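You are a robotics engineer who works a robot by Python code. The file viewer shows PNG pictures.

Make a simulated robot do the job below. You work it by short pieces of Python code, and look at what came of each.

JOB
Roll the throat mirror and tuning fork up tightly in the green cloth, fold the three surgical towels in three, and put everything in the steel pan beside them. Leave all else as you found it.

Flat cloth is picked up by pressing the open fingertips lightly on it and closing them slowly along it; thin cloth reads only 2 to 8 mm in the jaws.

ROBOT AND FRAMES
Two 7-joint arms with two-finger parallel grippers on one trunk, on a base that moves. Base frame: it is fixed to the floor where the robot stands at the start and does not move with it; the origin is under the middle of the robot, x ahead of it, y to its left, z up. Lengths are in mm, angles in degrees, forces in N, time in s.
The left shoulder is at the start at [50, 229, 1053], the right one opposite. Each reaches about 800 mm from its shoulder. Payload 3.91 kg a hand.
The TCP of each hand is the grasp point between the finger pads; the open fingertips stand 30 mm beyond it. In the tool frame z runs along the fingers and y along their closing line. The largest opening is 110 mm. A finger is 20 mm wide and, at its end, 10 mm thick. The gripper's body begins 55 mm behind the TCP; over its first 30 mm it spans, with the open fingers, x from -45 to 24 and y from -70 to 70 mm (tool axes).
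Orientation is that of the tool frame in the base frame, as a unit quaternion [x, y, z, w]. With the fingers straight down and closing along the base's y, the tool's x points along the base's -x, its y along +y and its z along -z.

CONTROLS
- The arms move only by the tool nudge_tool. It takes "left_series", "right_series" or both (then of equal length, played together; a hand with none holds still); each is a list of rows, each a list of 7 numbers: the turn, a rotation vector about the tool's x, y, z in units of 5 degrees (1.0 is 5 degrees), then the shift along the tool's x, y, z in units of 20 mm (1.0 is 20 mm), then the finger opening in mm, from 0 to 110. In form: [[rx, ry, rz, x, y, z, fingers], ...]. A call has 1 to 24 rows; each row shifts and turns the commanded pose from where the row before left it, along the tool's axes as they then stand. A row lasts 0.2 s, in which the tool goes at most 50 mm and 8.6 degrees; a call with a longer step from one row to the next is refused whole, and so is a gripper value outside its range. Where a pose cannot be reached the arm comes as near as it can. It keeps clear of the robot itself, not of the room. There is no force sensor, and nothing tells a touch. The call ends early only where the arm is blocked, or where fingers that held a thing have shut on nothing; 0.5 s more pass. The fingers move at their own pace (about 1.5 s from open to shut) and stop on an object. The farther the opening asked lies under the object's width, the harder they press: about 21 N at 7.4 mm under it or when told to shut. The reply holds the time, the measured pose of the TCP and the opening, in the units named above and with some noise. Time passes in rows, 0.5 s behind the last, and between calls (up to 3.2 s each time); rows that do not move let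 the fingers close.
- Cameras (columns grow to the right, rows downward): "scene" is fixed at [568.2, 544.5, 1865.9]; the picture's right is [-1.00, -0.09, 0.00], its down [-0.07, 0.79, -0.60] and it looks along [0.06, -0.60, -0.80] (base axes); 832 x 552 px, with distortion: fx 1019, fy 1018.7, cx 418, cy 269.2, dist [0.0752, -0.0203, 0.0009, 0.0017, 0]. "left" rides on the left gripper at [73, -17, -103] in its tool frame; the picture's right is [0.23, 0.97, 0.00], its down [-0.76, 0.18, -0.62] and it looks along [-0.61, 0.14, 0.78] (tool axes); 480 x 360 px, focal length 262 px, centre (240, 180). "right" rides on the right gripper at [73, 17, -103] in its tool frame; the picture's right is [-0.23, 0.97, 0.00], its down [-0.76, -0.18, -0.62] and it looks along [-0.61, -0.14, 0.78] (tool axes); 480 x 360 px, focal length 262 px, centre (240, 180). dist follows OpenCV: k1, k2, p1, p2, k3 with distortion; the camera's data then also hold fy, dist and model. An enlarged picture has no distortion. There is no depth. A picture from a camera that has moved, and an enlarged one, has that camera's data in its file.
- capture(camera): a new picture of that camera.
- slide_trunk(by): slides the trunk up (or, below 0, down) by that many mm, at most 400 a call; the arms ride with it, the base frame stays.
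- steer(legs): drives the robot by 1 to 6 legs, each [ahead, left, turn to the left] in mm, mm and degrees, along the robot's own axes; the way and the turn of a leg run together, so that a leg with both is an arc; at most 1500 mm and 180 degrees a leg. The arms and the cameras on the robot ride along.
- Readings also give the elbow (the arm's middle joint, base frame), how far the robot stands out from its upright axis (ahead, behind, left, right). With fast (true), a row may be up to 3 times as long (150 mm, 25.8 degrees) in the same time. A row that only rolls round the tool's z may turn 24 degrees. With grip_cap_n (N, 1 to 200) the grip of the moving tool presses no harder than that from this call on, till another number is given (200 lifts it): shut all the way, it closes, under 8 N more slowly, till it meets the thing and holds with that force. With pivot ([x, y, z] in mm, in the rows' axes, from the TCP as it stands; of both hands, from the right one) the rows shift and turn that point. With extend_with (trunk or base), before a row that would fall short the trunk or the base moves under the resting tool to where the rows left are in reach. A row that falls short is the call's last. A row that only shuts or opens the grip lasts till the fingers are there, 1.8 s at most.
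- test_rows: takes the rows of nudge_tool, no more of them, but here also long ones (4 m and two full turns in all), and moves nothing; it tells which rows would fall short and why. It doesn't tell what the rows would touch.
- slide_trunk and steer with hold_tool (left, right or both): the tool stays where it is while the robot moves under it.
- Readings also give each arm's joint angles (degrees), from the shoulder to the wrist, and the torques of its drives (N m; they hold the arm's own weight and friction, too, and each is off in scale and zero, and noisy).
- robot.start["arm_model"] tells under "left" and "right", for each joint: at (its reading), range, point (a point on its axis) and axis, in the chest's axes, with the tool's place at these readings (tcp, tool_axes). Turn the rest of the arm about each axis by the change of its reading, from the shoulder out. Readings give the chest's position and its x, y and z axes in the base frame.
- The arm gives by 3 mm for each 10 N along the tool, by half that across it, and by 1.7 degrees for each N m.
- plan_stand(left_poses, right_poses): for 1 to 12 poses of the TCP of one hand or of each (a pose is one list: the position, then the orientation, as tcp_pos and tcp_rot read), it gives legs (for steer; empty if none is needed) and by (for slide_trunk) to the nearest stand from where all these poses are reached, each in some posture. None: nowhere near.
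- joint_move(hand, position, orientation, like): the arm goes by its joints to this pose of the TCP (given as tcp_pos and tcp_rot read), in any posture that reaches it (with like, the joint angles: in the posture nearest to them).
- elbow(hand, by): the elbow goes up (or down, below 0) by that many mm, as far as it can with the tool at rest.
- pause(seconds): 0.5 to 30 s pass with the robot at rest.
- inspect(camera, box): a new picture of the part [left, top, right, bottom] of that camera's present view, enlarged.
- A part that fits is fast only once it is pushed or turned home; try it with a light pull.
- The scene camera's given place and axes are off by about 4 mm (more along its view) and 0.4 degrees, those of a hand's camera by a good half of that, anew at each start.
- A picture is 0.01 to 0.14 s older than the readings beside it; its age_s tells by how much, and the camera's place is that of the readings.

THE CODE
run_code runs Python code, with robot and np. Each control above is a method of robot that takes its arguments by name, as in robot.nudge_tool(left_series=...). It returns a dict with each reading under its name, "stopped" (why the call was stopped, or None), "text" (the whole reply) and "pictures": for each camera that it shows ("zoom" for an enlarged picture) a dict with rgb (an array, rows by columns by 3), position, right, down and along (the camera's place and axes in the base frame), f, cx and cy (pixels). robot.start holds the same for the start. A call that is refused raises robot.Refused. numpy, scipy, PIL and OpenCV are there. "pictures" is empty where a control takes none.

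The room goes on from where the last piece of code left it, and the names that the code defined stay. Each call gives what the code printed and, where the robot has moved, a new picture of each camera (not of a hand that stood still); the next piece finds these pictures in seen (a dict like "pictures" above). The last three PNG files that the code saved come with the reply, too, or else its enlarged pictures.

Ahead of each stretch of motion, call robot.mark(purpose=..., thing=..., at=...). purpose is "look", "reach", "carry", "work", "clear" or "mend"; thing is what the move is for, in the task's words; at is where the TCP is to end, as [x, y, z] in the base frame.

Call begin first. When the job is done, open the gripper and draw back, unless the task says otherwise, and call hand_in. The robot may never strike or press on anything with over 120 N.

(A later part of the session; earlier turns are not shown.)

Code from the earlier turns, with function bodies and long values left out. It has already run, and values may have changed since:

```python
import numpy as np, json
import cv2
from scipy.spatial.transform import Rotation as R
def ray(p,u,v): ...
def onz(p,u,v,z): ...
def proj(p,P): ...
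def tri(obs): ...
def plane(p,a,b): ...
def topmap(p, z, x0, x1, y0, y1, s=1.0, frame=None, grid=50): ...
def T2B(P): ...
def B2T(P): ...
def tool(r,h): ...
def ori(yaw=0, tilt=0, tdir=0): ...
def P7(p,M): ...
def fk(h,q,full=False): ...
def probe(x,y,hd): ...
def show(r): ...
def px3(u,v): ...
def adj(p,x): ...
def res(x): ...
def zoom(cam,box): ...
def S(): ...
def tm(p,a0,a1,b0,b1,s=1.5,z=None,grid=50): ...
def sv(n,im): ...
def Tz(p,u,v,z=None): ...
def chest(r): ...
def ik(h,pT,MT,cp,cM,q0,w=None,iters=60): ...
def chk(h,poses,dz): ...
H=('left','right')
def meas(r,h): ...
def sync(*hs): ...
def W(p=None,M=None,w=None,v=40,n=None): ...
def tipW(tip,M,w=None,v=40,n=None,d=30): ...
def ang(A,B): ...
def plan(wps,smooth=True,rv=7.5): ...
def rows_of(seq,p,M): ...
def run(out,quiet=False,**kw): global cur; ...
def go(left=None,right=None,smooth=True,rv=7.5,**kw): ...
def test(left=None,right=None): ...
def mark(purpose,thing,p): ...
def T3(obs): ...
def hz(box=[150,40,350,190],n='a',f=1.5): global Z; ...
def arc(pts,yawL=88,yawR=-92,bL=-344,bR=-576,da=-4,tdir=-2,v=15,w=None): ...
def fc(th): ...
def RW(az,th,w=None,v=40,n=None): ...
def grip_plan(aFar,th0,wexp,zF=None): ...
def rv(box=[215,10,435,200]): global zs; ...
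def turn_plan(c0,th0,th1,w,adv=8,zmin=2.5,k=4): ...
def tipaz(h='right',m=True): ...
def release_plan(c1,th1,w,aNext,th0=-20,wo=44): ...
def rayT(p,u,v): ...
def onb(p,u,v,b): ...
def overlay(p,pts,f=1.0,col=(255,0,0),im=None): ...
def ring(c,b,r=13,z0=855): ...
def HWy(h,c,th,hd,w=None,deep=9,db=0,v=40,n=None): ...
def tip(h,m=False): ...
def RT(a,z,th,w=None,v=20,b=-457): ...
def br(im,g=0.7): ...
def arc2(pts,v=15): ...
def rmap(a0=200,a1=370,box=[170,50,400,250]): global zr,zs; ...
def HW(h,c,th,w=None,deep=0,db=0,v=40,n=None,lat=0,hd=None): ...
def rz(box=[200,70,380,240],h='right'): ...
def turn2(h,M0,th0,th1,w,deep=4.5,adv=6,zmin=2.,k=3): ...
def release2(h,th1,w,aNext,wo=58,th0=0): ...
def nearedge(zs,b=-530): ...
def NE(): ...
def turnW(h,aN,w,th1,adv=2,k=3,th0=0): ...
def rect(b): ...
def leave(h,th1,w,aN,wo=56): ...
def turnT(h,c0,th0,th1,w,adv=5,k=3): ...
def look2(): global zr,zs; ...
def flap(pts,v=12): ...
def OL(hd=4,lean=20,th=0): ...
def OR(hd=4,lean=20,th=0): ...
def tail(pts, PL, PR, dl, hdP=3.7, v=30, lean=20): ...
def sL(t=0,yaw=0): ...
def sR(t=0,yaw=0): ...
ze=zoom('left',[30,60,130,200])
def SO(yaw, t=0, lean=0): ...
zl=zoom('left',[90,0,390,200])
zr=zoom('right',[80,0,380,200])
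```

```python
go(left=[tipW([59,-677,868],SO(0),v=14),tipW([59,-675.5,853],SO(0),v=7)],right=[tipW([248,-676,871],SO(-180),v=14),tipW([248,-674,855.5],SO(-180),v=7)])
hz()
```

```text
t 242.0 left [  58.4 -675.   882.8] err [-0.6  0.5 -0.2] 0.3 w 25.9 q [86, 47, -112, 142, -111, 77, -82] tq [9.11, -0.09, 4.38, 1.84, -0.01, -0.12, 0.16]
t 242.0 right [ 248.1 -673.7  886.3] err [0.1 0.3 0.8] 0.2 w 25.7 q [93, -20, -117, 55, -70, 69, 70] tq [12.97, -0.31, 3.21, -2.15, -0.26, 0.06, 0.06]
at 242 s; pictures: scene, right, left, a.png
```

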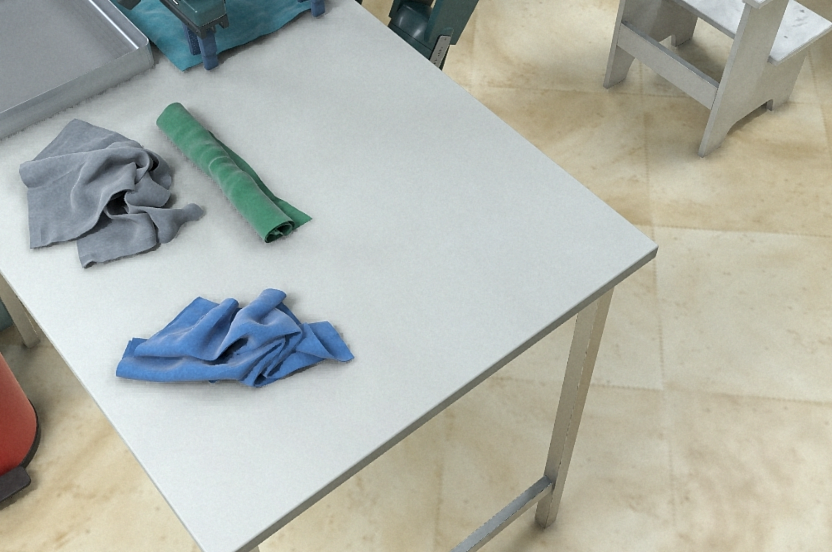

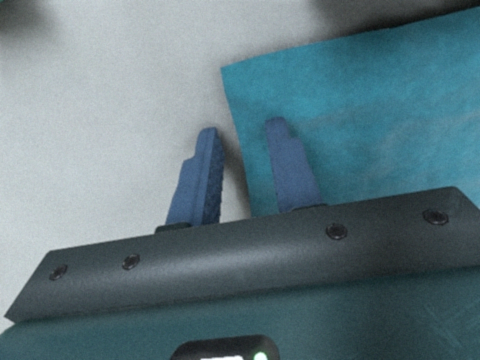

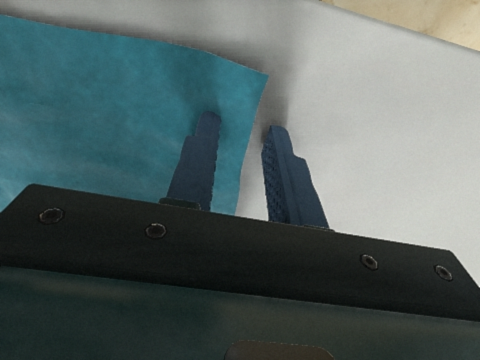

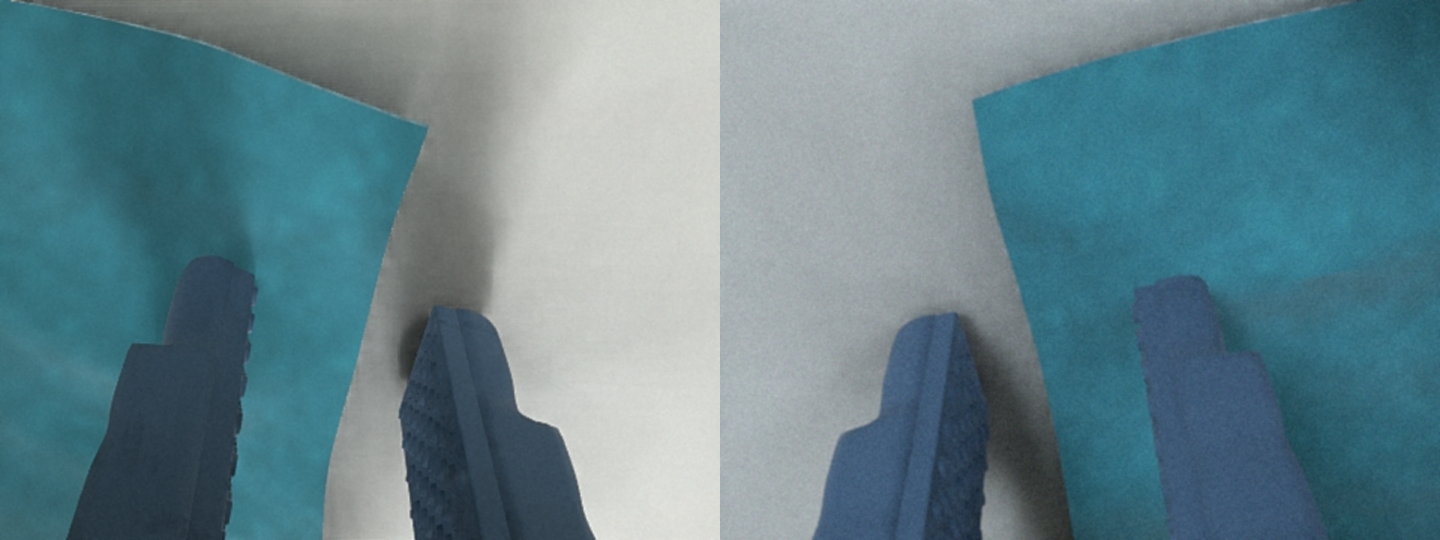

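```python
go(left=[tipW([59,-675.5,850.5],SO(0),n=2),tipW([59,-679,850.5],SO(0),19,n=2),tipW([59,-682.5,850.5],SO(0),12,n=2),tipW([59,-687,851],SO(0),0,n=2),W(n=1)],
   right=[tipW([248,-674,854.3],SO(-180),n=2),tipW([248,-677.5,854.3],SO(-180),19,n=2),tipW([248,-681,854.3],SO(-180),12,n=2),tipW([248,-685.5,854.8],SO(-180),0,n=2),W(n=1)],grip_cap_n=200)
hz()
```

```text
t 244.0 left [  59.4 -685.9  883.6] err [0.4 1.1 2.6] 0.4 w 4.2 q [86, 45, -111, 141, -111, 78, -81] tq [7.28, -0.47, 2.67, 1.26, 0.12, -0.48, 0.09]
t 244.0 right [ 247.2 -684.6  886.2] err [-0.8  0.9  1.4] 0.4 w 0.0 q [94, -18, -117, 59, -71, 68, 72] tq [12.02, 1.23, 3.01, -1.83, -0.29, 0.24, 0.06]
at 244 s; pictures: scene, right, left, a.png
```

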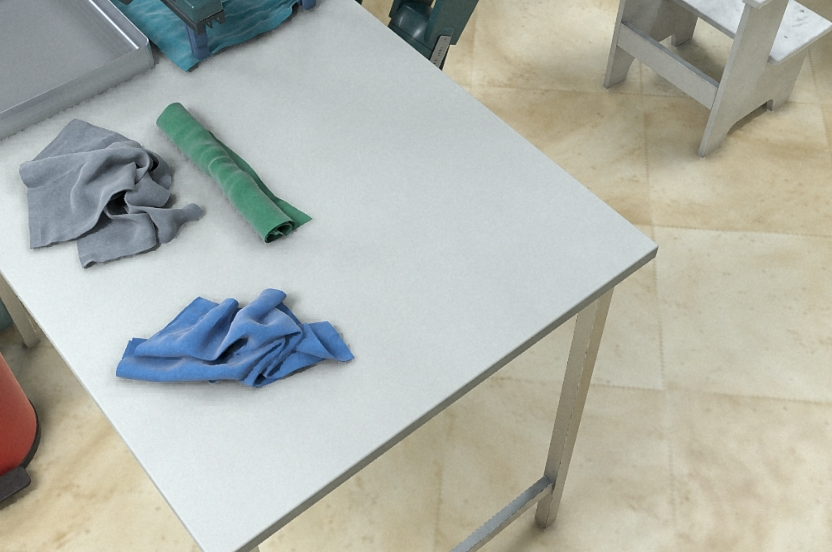

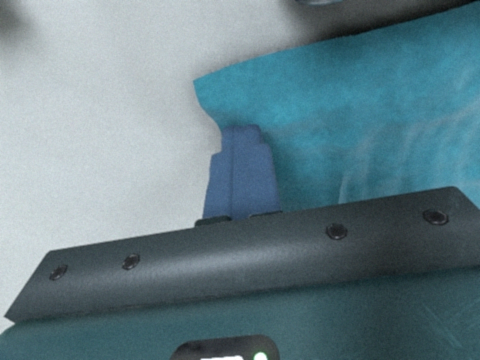

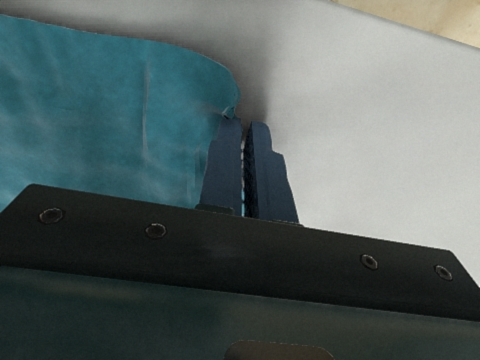

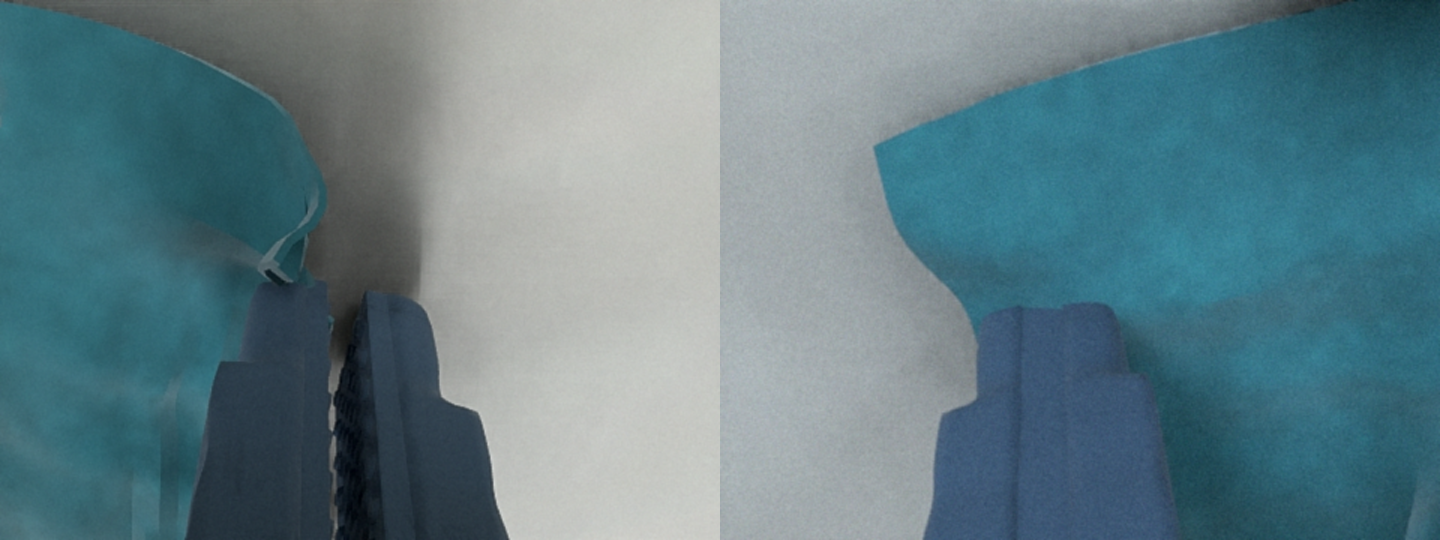

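```python
hz([195,85,290,175],f=1.5)
zs=zoom('scene',[150,0,370,110]);sv('b',zs['rgb'])
zl=zoom('left',[0,0,480,230]);zr=zoom('right',[0,0,480,230])
sv('c',np.hstack([tm(zl,0,110,-790,-640,4,grid=10,z=855),tm(zr,200,310,-790,-640,4,grid=10,z=858)]))
```

```text
at 244 s; pictures: a.png, b.png, c.png
```

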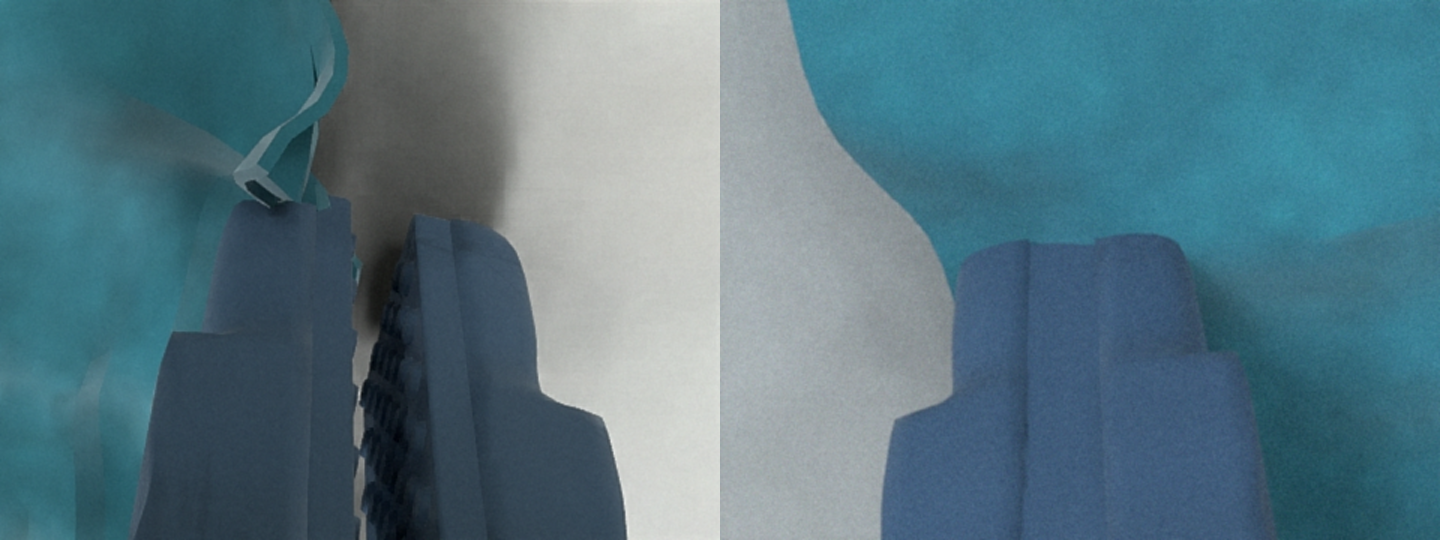

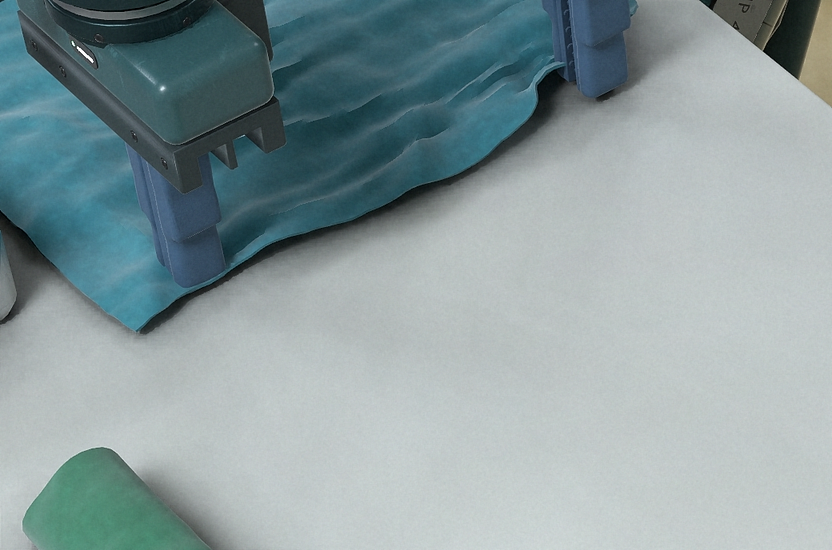

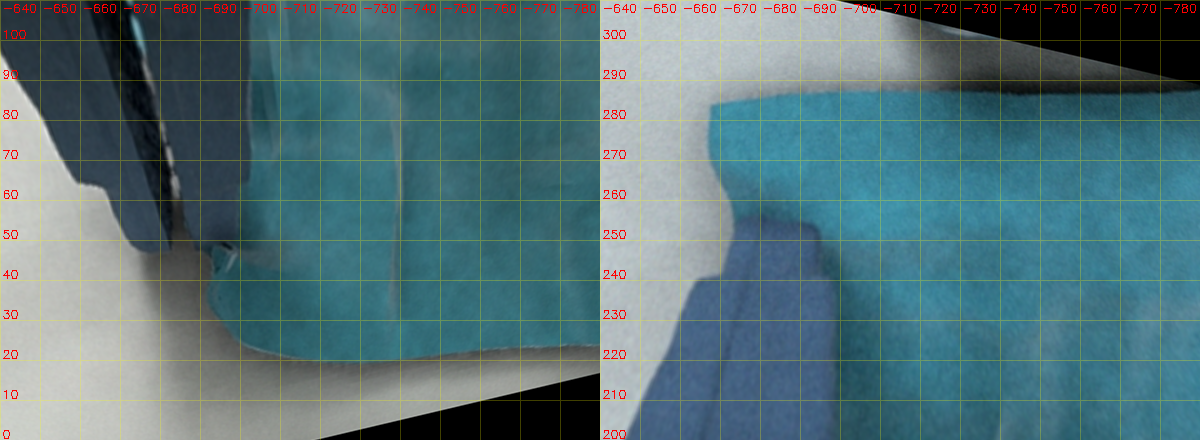

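```python
mark('mend','teal towel',[60,-695,905])
go(left=[tipW([59,-686,858],SO(0),14,n=2),tipW([61,-693,876],SO(0),40,v=12)],right=[tipW([248,-686,864],SO(-180),0,n=2),tipW([248,-693,876],SO(-180),40,v=12)])
hz([110,20,370,215])
zs=zoom('scene',[150,0,370,110]);sv('b',zs['rgb'])
zl=zoom('left',[90,0,390,200]);zr=zoom('right',[80,0,380,200])
sv('c',np.hstack([tm(zl,0,110,-770,-640,4,grid=10,z=855),tm(zr,200,310,-770,-640,4,grid=10,z=858)]))
```

```text
t 245.3 left [  61.  -692.2  905.5] err [ 0.   0.8 -0.5] 0.3 w 40.2 q [88, 44, -107, 141, -105, 80, -80] tq [9.87, -0.48, 4.73, 1.09, 0.11, -0.18, 0.11]
t 245.3 right [ 247.4 -692.3  906.3] err [-0.6  0.7  0.3] 0.2 w 40.0 q [97, -16, -116, 62, -70, 69, 72] tq [13.59, 1.33, 3.84, -1.97, -0.3, 0.03, 0.12]
at 245 s; pictures: scene, right, left, a.png, b.png, c.png
```

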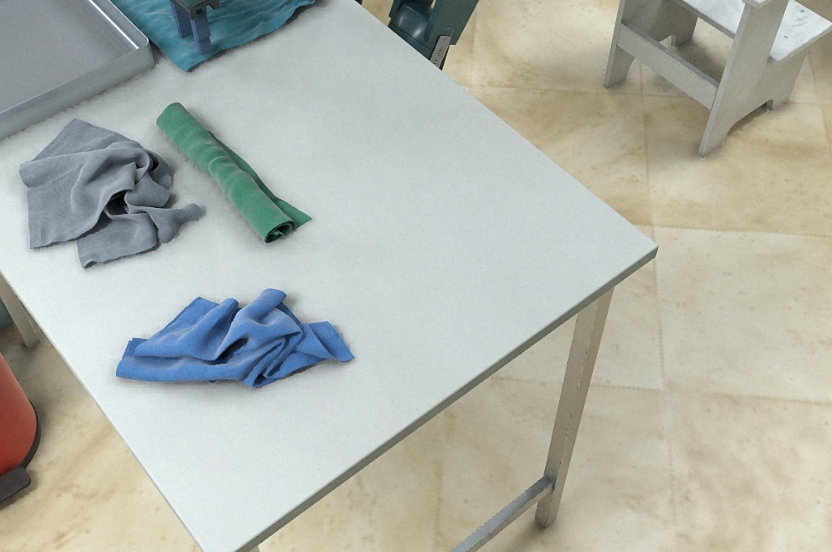

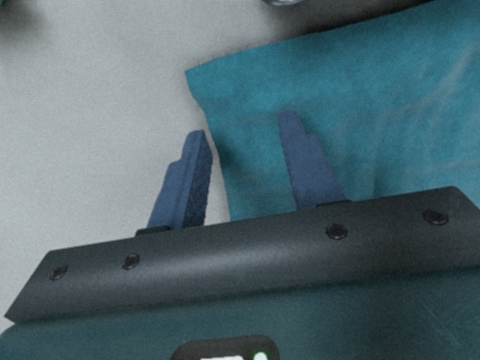

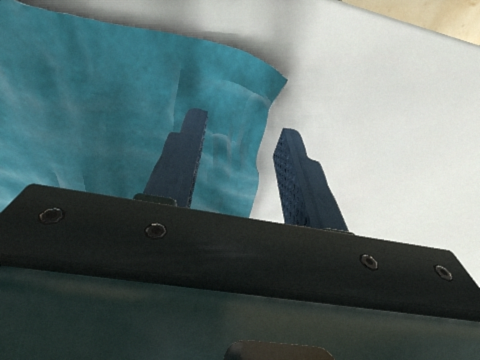

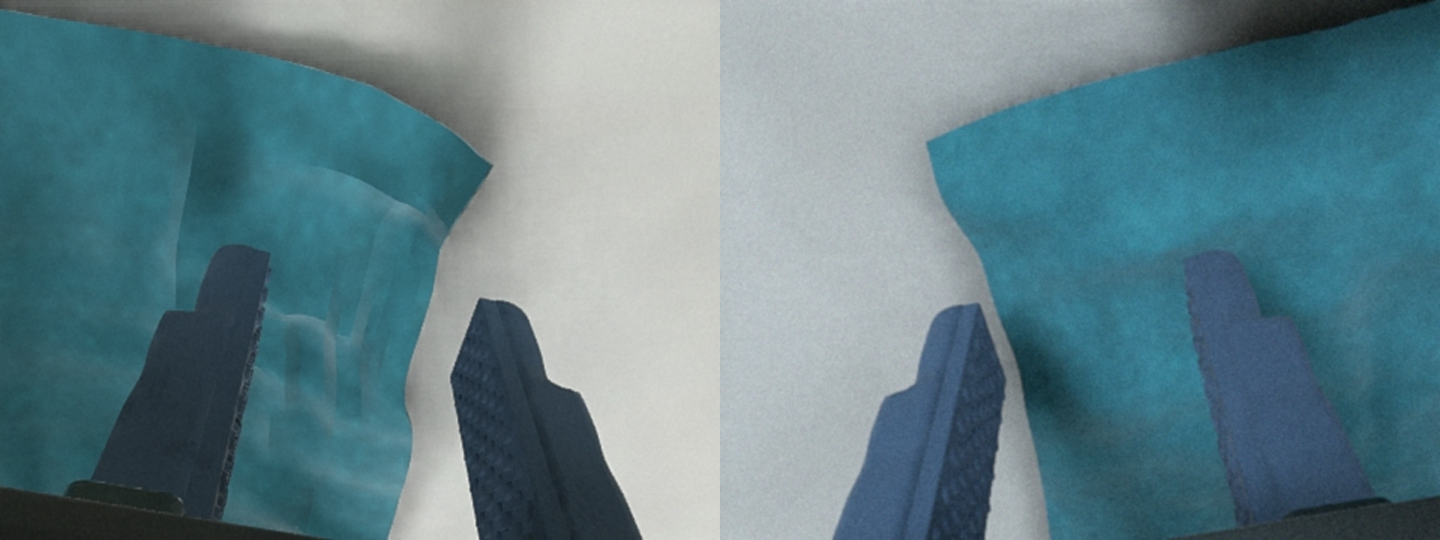

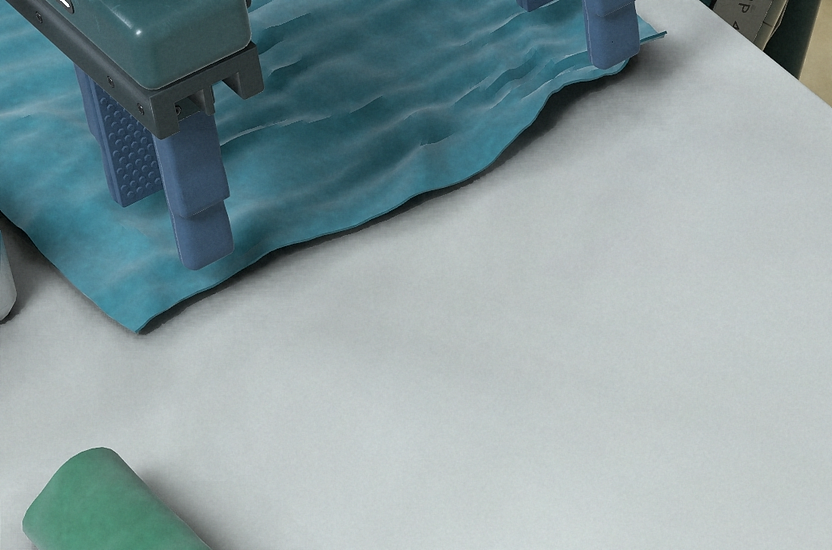

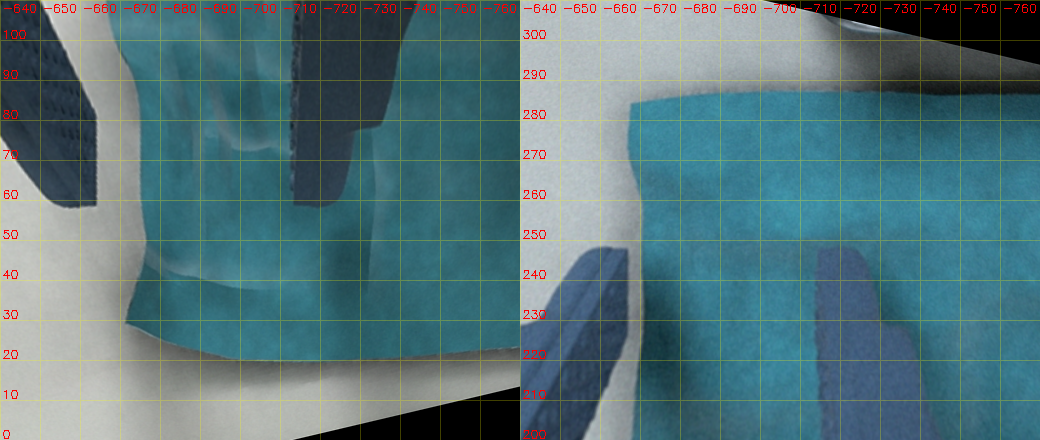

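```python
def pinch(spec,w0=36,steps=(30,24,18,12),shift=.6,lift=.4,cap=200):
    # spec: hand -> (tip centre xyz, M, unit vector (3) toward the inner finger)
    out={}
    for h,(c,M,u) in spec.items():
        c=np.array(c,float);u=np.array(u,float)
        out[h]=[tipW(c+u*shift*(w0-w)/2,M,w,n=2) for w in steps]+[tipW(c+u*shift*(w0-4)/2+[0,0,lift],M,0,n=2),W(n=1)]
    return go(**out,grip_cap_n=cap)
mark('reach','teal towel',[60,-705,883])
go(left=[tipW([61,-699,862],SO(0),36,v=10),tipW([61,-699.5,852.6],SO(0),v=6)],right=[tipW([248,-693,863],SO(-180),36,v=10),tipW([248,-693,855],SO(-180),v=6)])
z0={h:zoom(h,[150,40,350,190]) for h in H}
pinch({'left':([61,-699.5,852.6],SO(0),[0,-1,0]),'right':([248,-693,855],SO(-180),[0,-1,0])})
hz();sv('c',np.hstack([z0[h]['rgb'] for h in H]));rv([150,0,370,110])
```

```text
t 246.6 left [  61.  -699.1  882. ] err [ 0.   0.4 -0.6] 0.2 w 36.1 q [85, 41, -110, 139, -110, 78, -79] tq [9.03, -1.09, 4.43, 1.29, -0.07, -0.21, 0.16]
t 246.6 right [ 247.3 -692.4  885.9] err [-0.7  0.6  0.9] 0.2 w 36.0 q [95, -16, -117, 61, -71, 68, 72] tq [12.78, 0.36, 3.46, -1.47, -0.2, 0.08, 0.09]
t 250.3 left [  60.7 -709.   882.5] err [-0.3  0.1 -0.5] 0.3 w 0.0 q [85, 39, -109, 138, -110, 79, -78] tq [9.67, -0.26, 4.58, 1.5, -0.01, -0.14, 0.08]
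t 250.3 right [ 248.  -701.4  885.9] err [-0.   1.2  0.5] 0.2 w 2.2 q [95, -15, -117, 63, -71, 67, 73] tq [12.1, 0.68, 3.09, -1.54, -0.24, 0.23, 0.08]
at 250 s; pictures: scene, right, left, a.png, c.png, b.png
```

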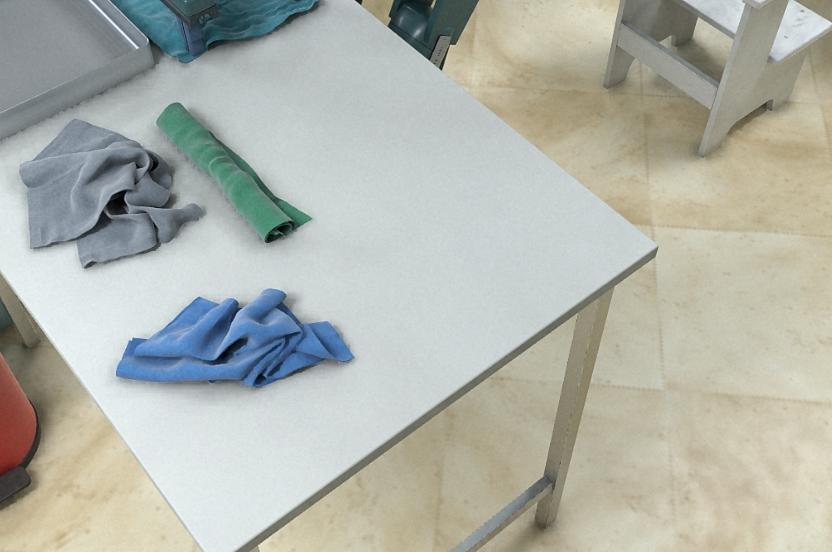

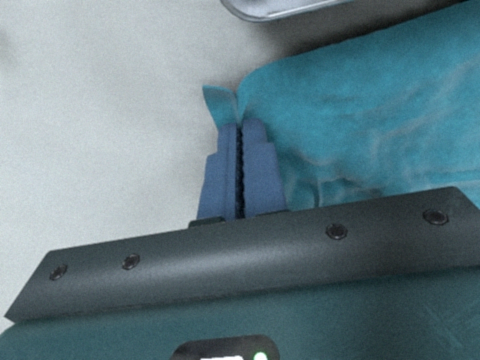

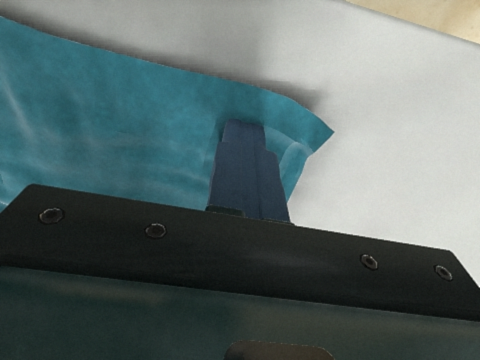

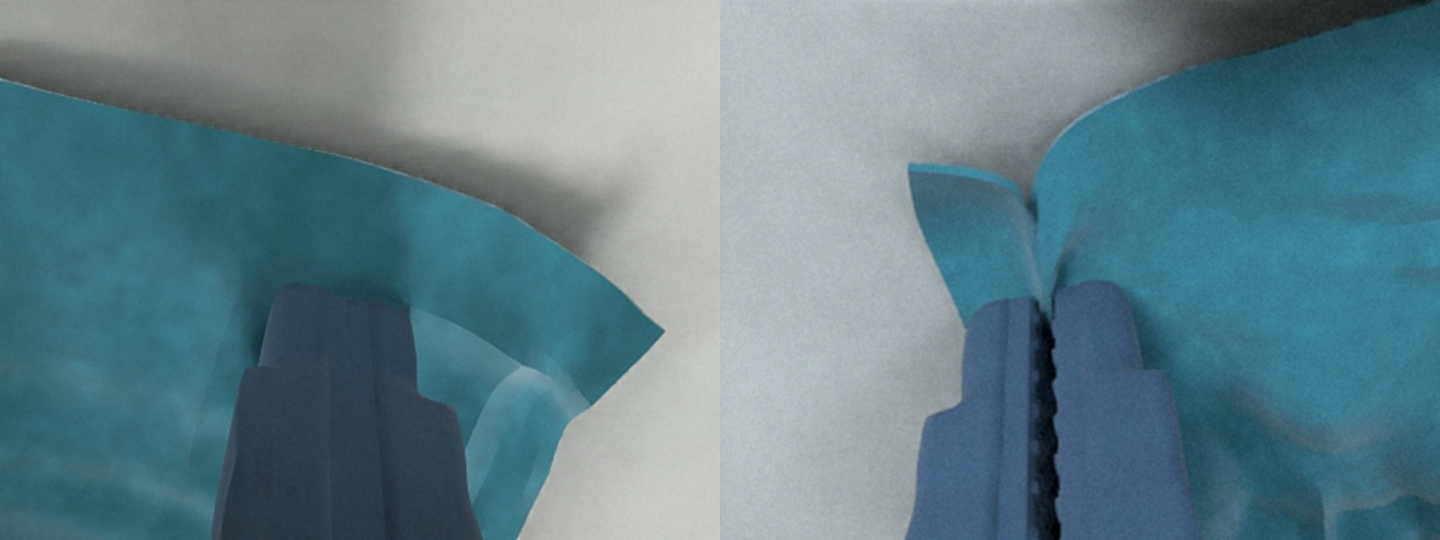

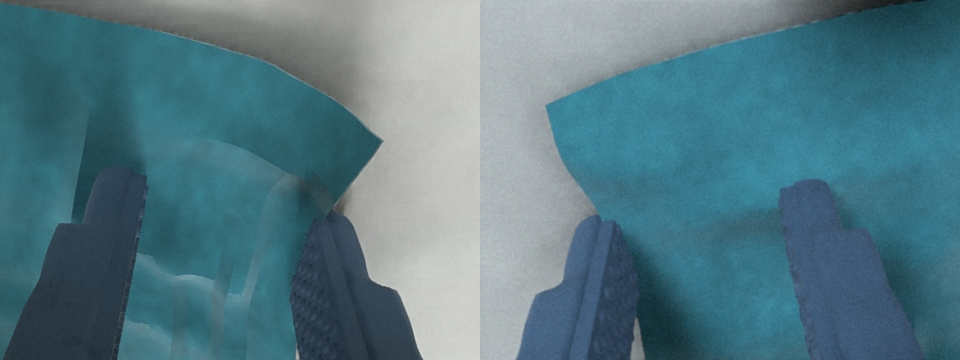

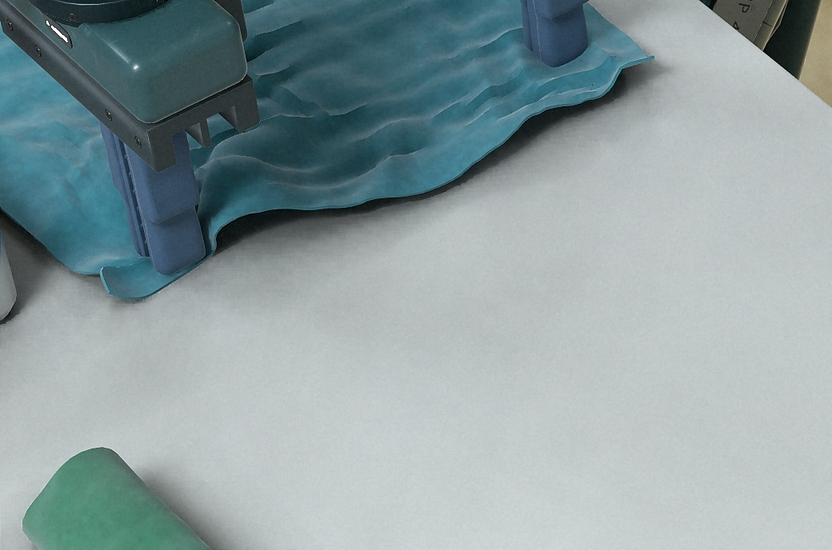

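```python
mark('mend','teal towel',[60,-710,881])
go(left=[tipW([60,-707,861],SO(0),0,n=1),tipW([59,-702,861],SO(0),36,n=3),W(n=1),tipW([59,-702,850],SO(0),v=6)])
z0=zoom('left',[150,40,350,190]);sv('c',z0['rgb'])
```

```text
t 252.0 left [  58.3 -701.4  881.4] err [-0.7  0.6  1.4] 0.3 w 36.0 q [84, 41, -109, 139, -110, 79, -78] tq [8.63, -0.84, 3.65, 1.2, -0.07, -0.29, 0.14]
at 252 s; pictures: scene, left, c.png
```

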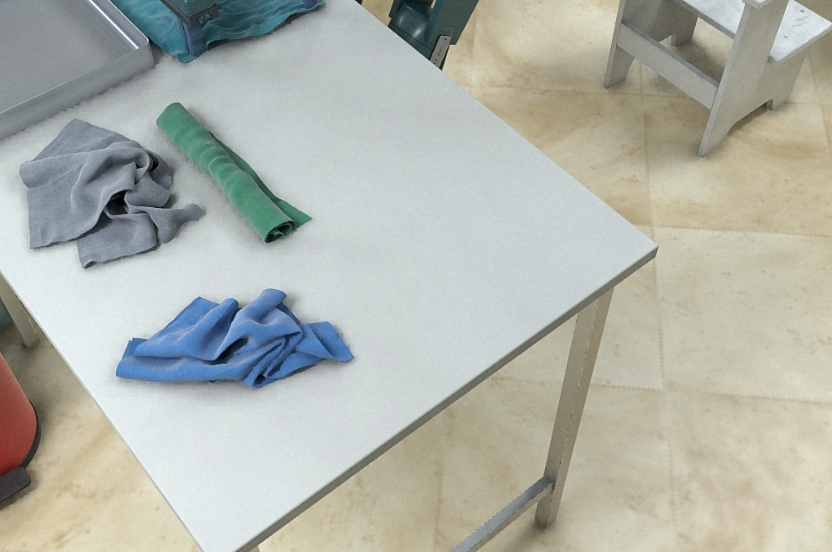

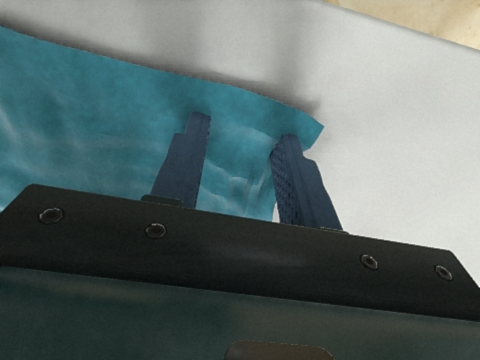

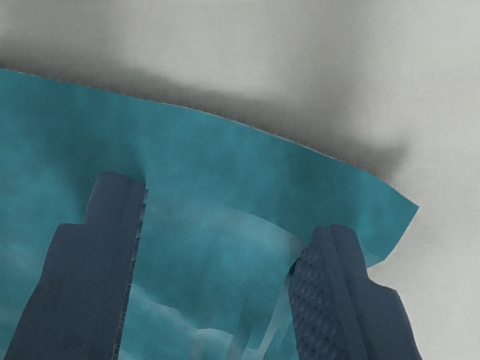

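```python
pinch({'left':([59,-702,850.3],SO(0),[0,-1,0])},shift=.5)
hz();rv([150,0,370,110])
```

```text
t 255.2 left [  59.2 -709.4  881.4] err [0.2 0.6 0.7] 0.2 w 3.4 q [84, 39, -109, 138, -110, 79, -77] tq [8.62, -1.27, 4.07, 1.24, -0.05, -0.32, 0.14]
at 255 s; pictures: scene, left, a.png, b.png
```

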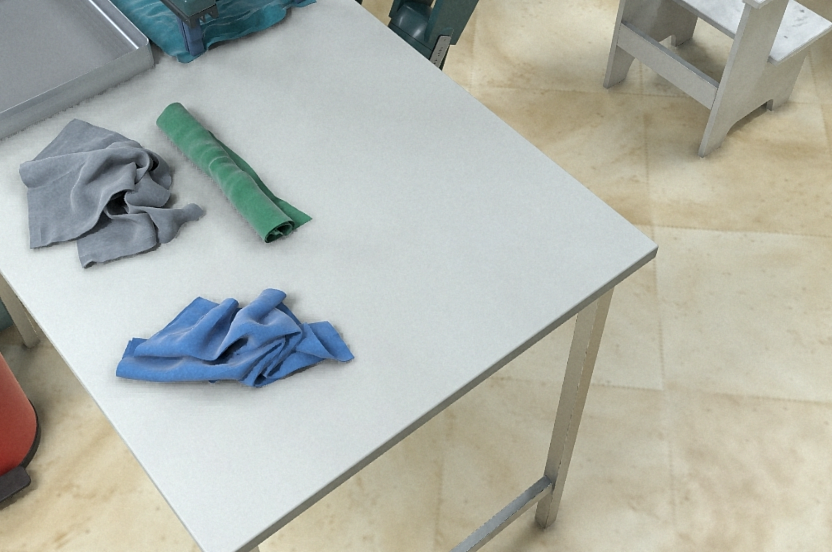

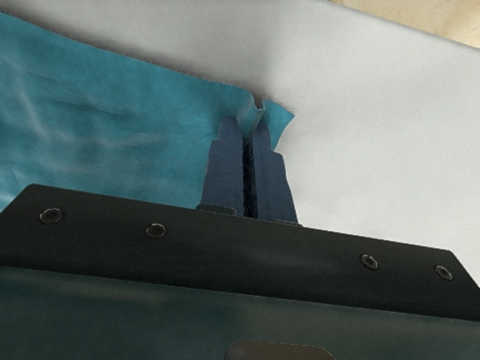

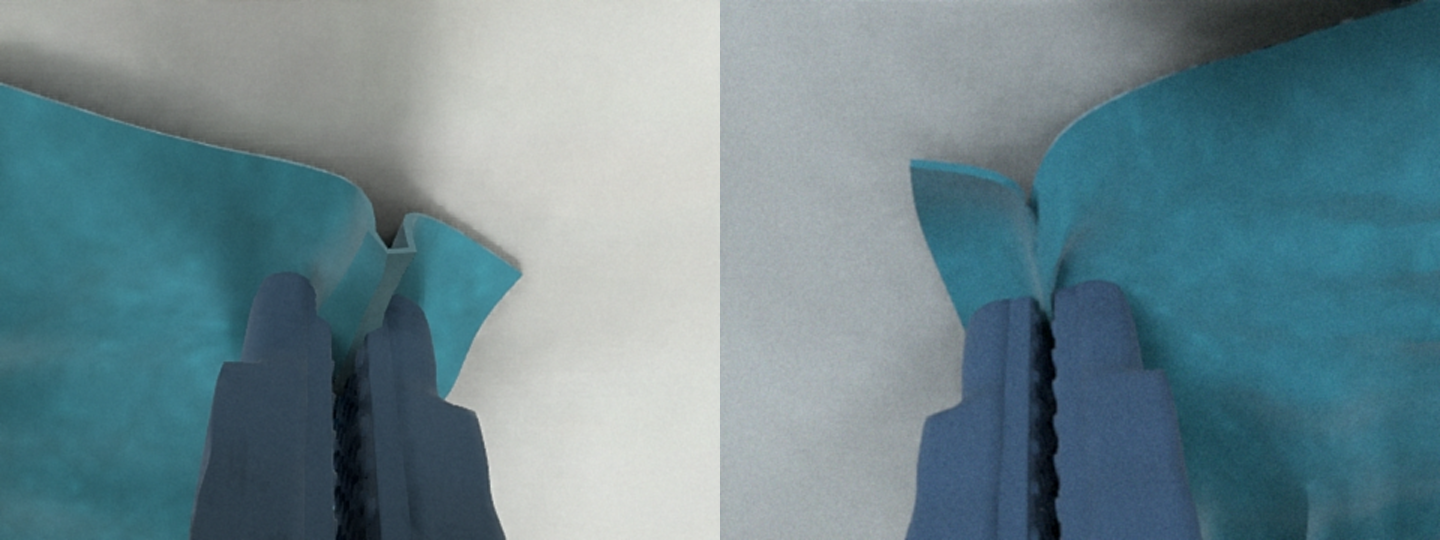

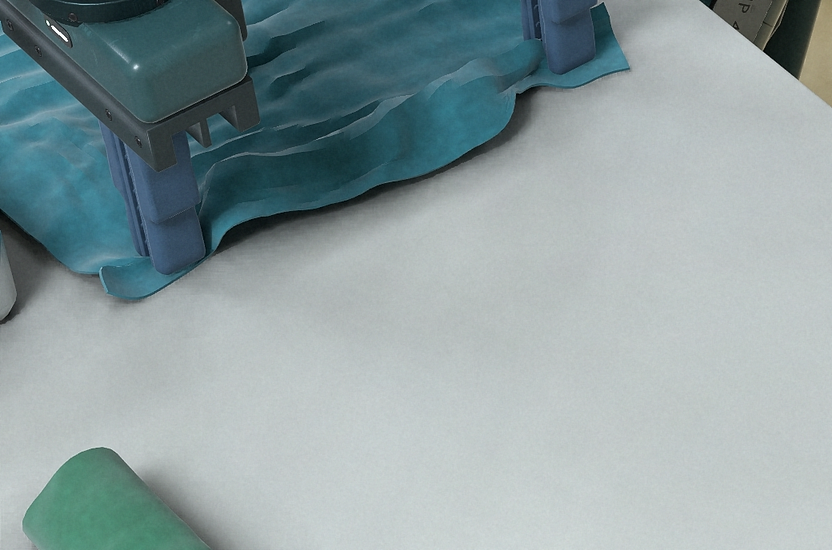

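```python
mark('work','teal towel',[55,-805,900])
pts=[(-700,18,0),(-688,62,0),(-685,104,3),(-720,92,14),(-758,56,28),(-778,28,36)]
L=[tipW([55,b-7,851.5+z],SO(0,t*.85),None,26) for b,z,t in pts];Rr=[tipW([249,b,856+z],SO(-180,t),None,26) for b,z,t in pts]
test(L,Rr)
go(left=L,right=Rr)
hz([0,0,480,360]);zs=zoom('scene',[130,0,370,110]);sv('b',zs['rgb'])
```

```text
every row is in reach
t 258.1 left [  54.5 -799.7  904.5] err [-0.5  0.6 -0.8] 0.1 w 2.3 q [91, -3, -110, 112, -83, 99, -65] tq [11.61, -0.5, 5.76, 0.49, 0.14, 0.23, 0.08]
t 258.1 right [ 248.4 -794.7  908. ] err [-0.6  0.9 -0.3] 0.3 w 2.0 q [89, 25, -108, 96, -76, 38, 61] tq [13.43, -0.61, 5.59, 0.04, -0.06, -0.3, 0.11]
at 258 s; pictures: scene, right, left, a.png, b.png
```

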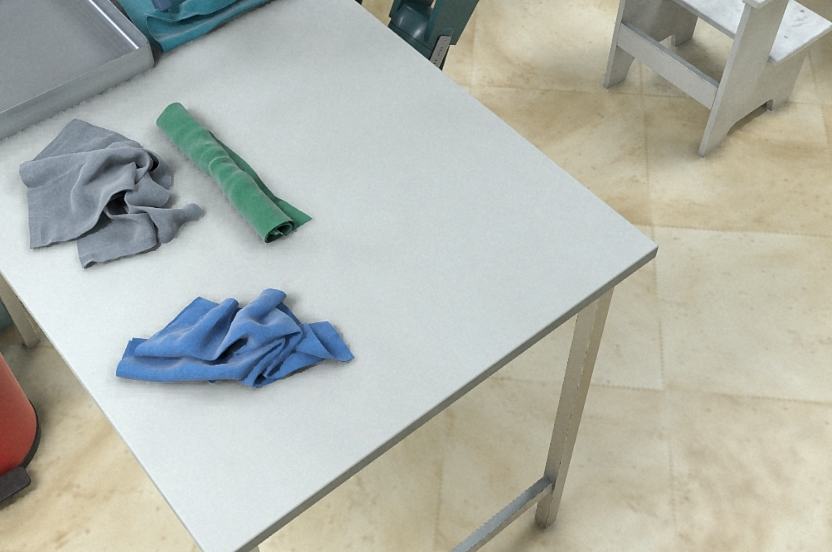

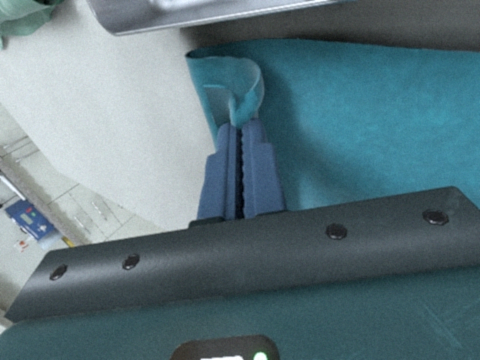

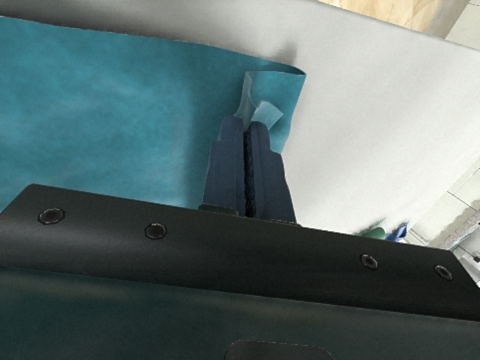

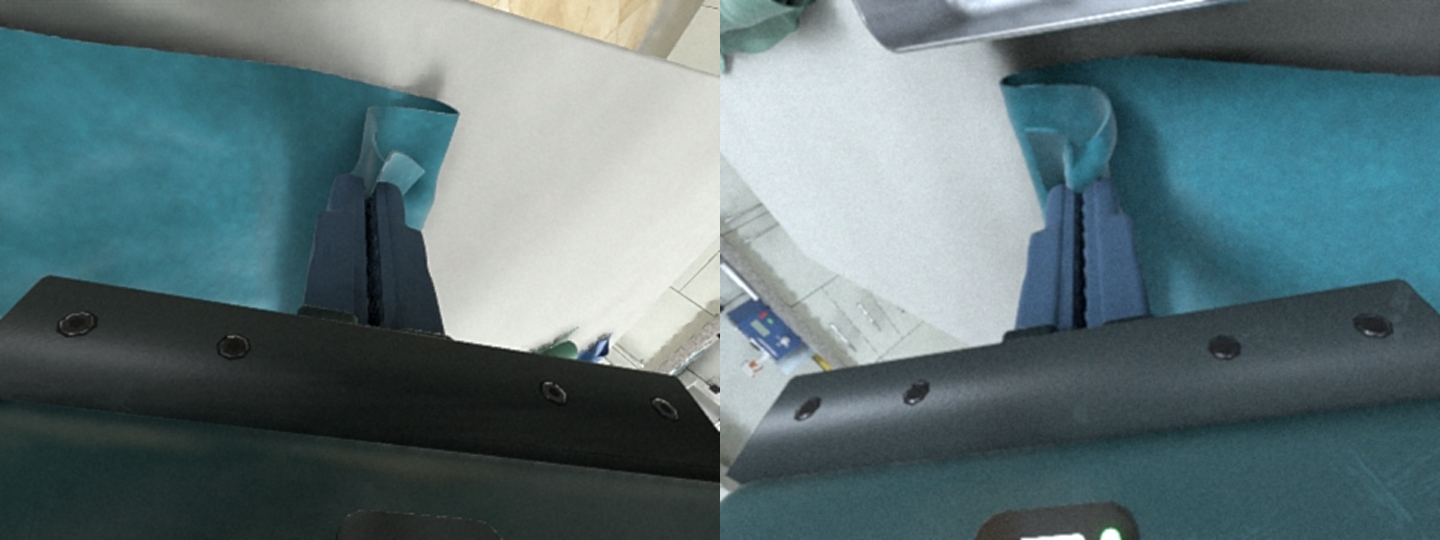

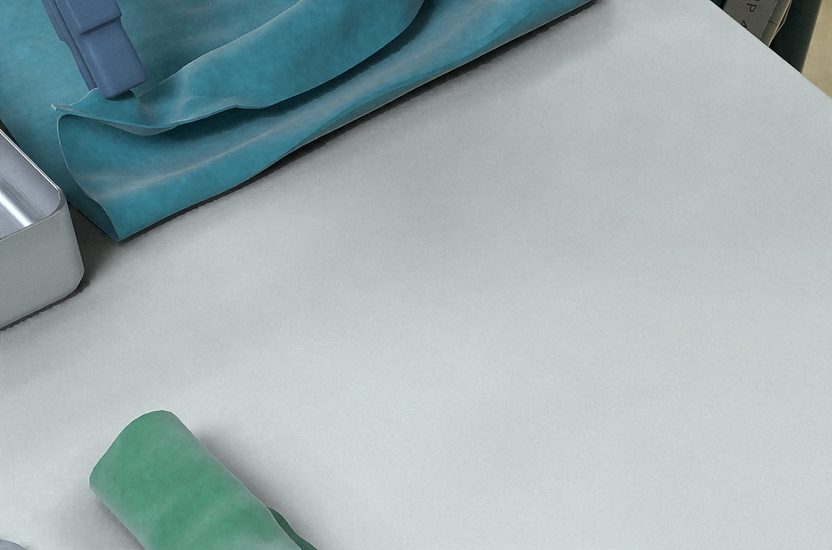

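```python
zl=robot.capture(camera='left')['pictures']['left'];zr=robot.capture(camera='right')['pictures']['right']
sv('a',np.hstack([tm(zs,0,310,-860,-680,2.6,grid=20,z=858),np.vstack([tm(zr,155,310,-1060,-680,2.6,grid=20,z=859),tm(zl,0,155,-1060,-680,2.6,grid=20,z=856)])]))
```

```text
at 258 s; pictures: a.png
```

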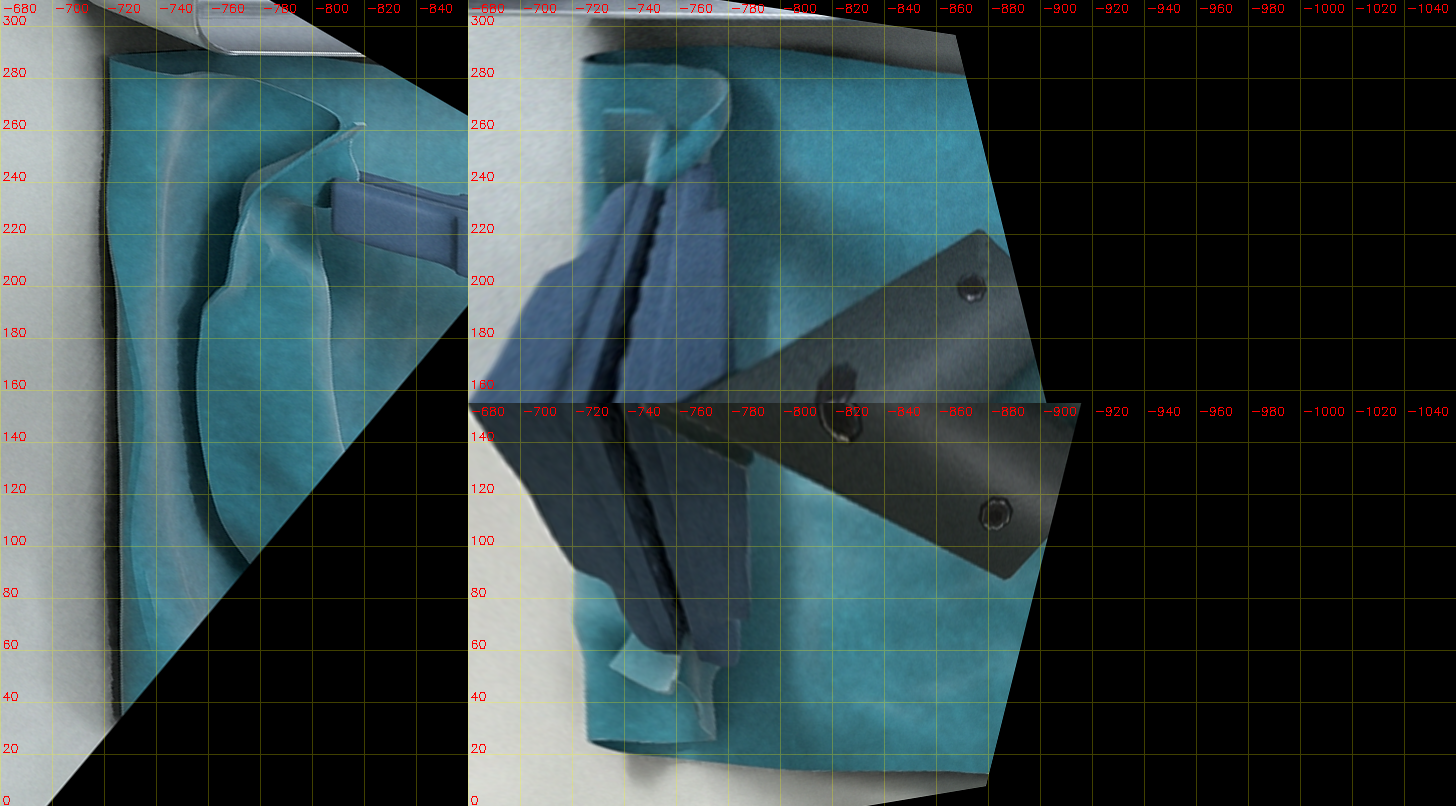

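```python
mark('work','teal towel',[53,-835,885])
pts=[(-793,17,20),(-800,4.5,0)]
L=[tipW([54,b-4,851.4+z],SO(0,t*.85),None,12) for b,z,t in pts];Rr=[tipW([250,b,855.9+z],SO(-180,t),None,12) for b,z,t in pts]
L+=[tipW([54,-810,854.6],SO(0),14,n=2),tipW([52,-834,854.6],SO(0),v=8)];Rr+=[tipW([250,-806,859],SO(-180),14,n=2),tipW([252,-830,859],SO(-180),v=8)]
go(left=L,right=Rr)
hz([60,0,420,260]);zs=zoom('scene',[110,0,290,80]);sv('b',zs['rgb'])
```

```text
t 261.2 left [  52.2 -833.   884.6] err [0.2 1.  0. ] 0.3 w 14.4 q [86, 11, -107, 124, -103, 78, -64] tq [10.69, -0.59, 5.52, 1.11, -0.08, -0.28, 0.1]
t 261.2 right [ 251.9 -830.2  888.6] err [-0.1 -0.2 -0.4] 0.3 w 14.0 q [100, 8, -120, 87, -77, 63, 73] tq [13.77, 0.73, 4.64, -1.29, -0.2, 0.17, 0.09]
at 261 s; pictures: scene, right, left, a.png, b.png
```

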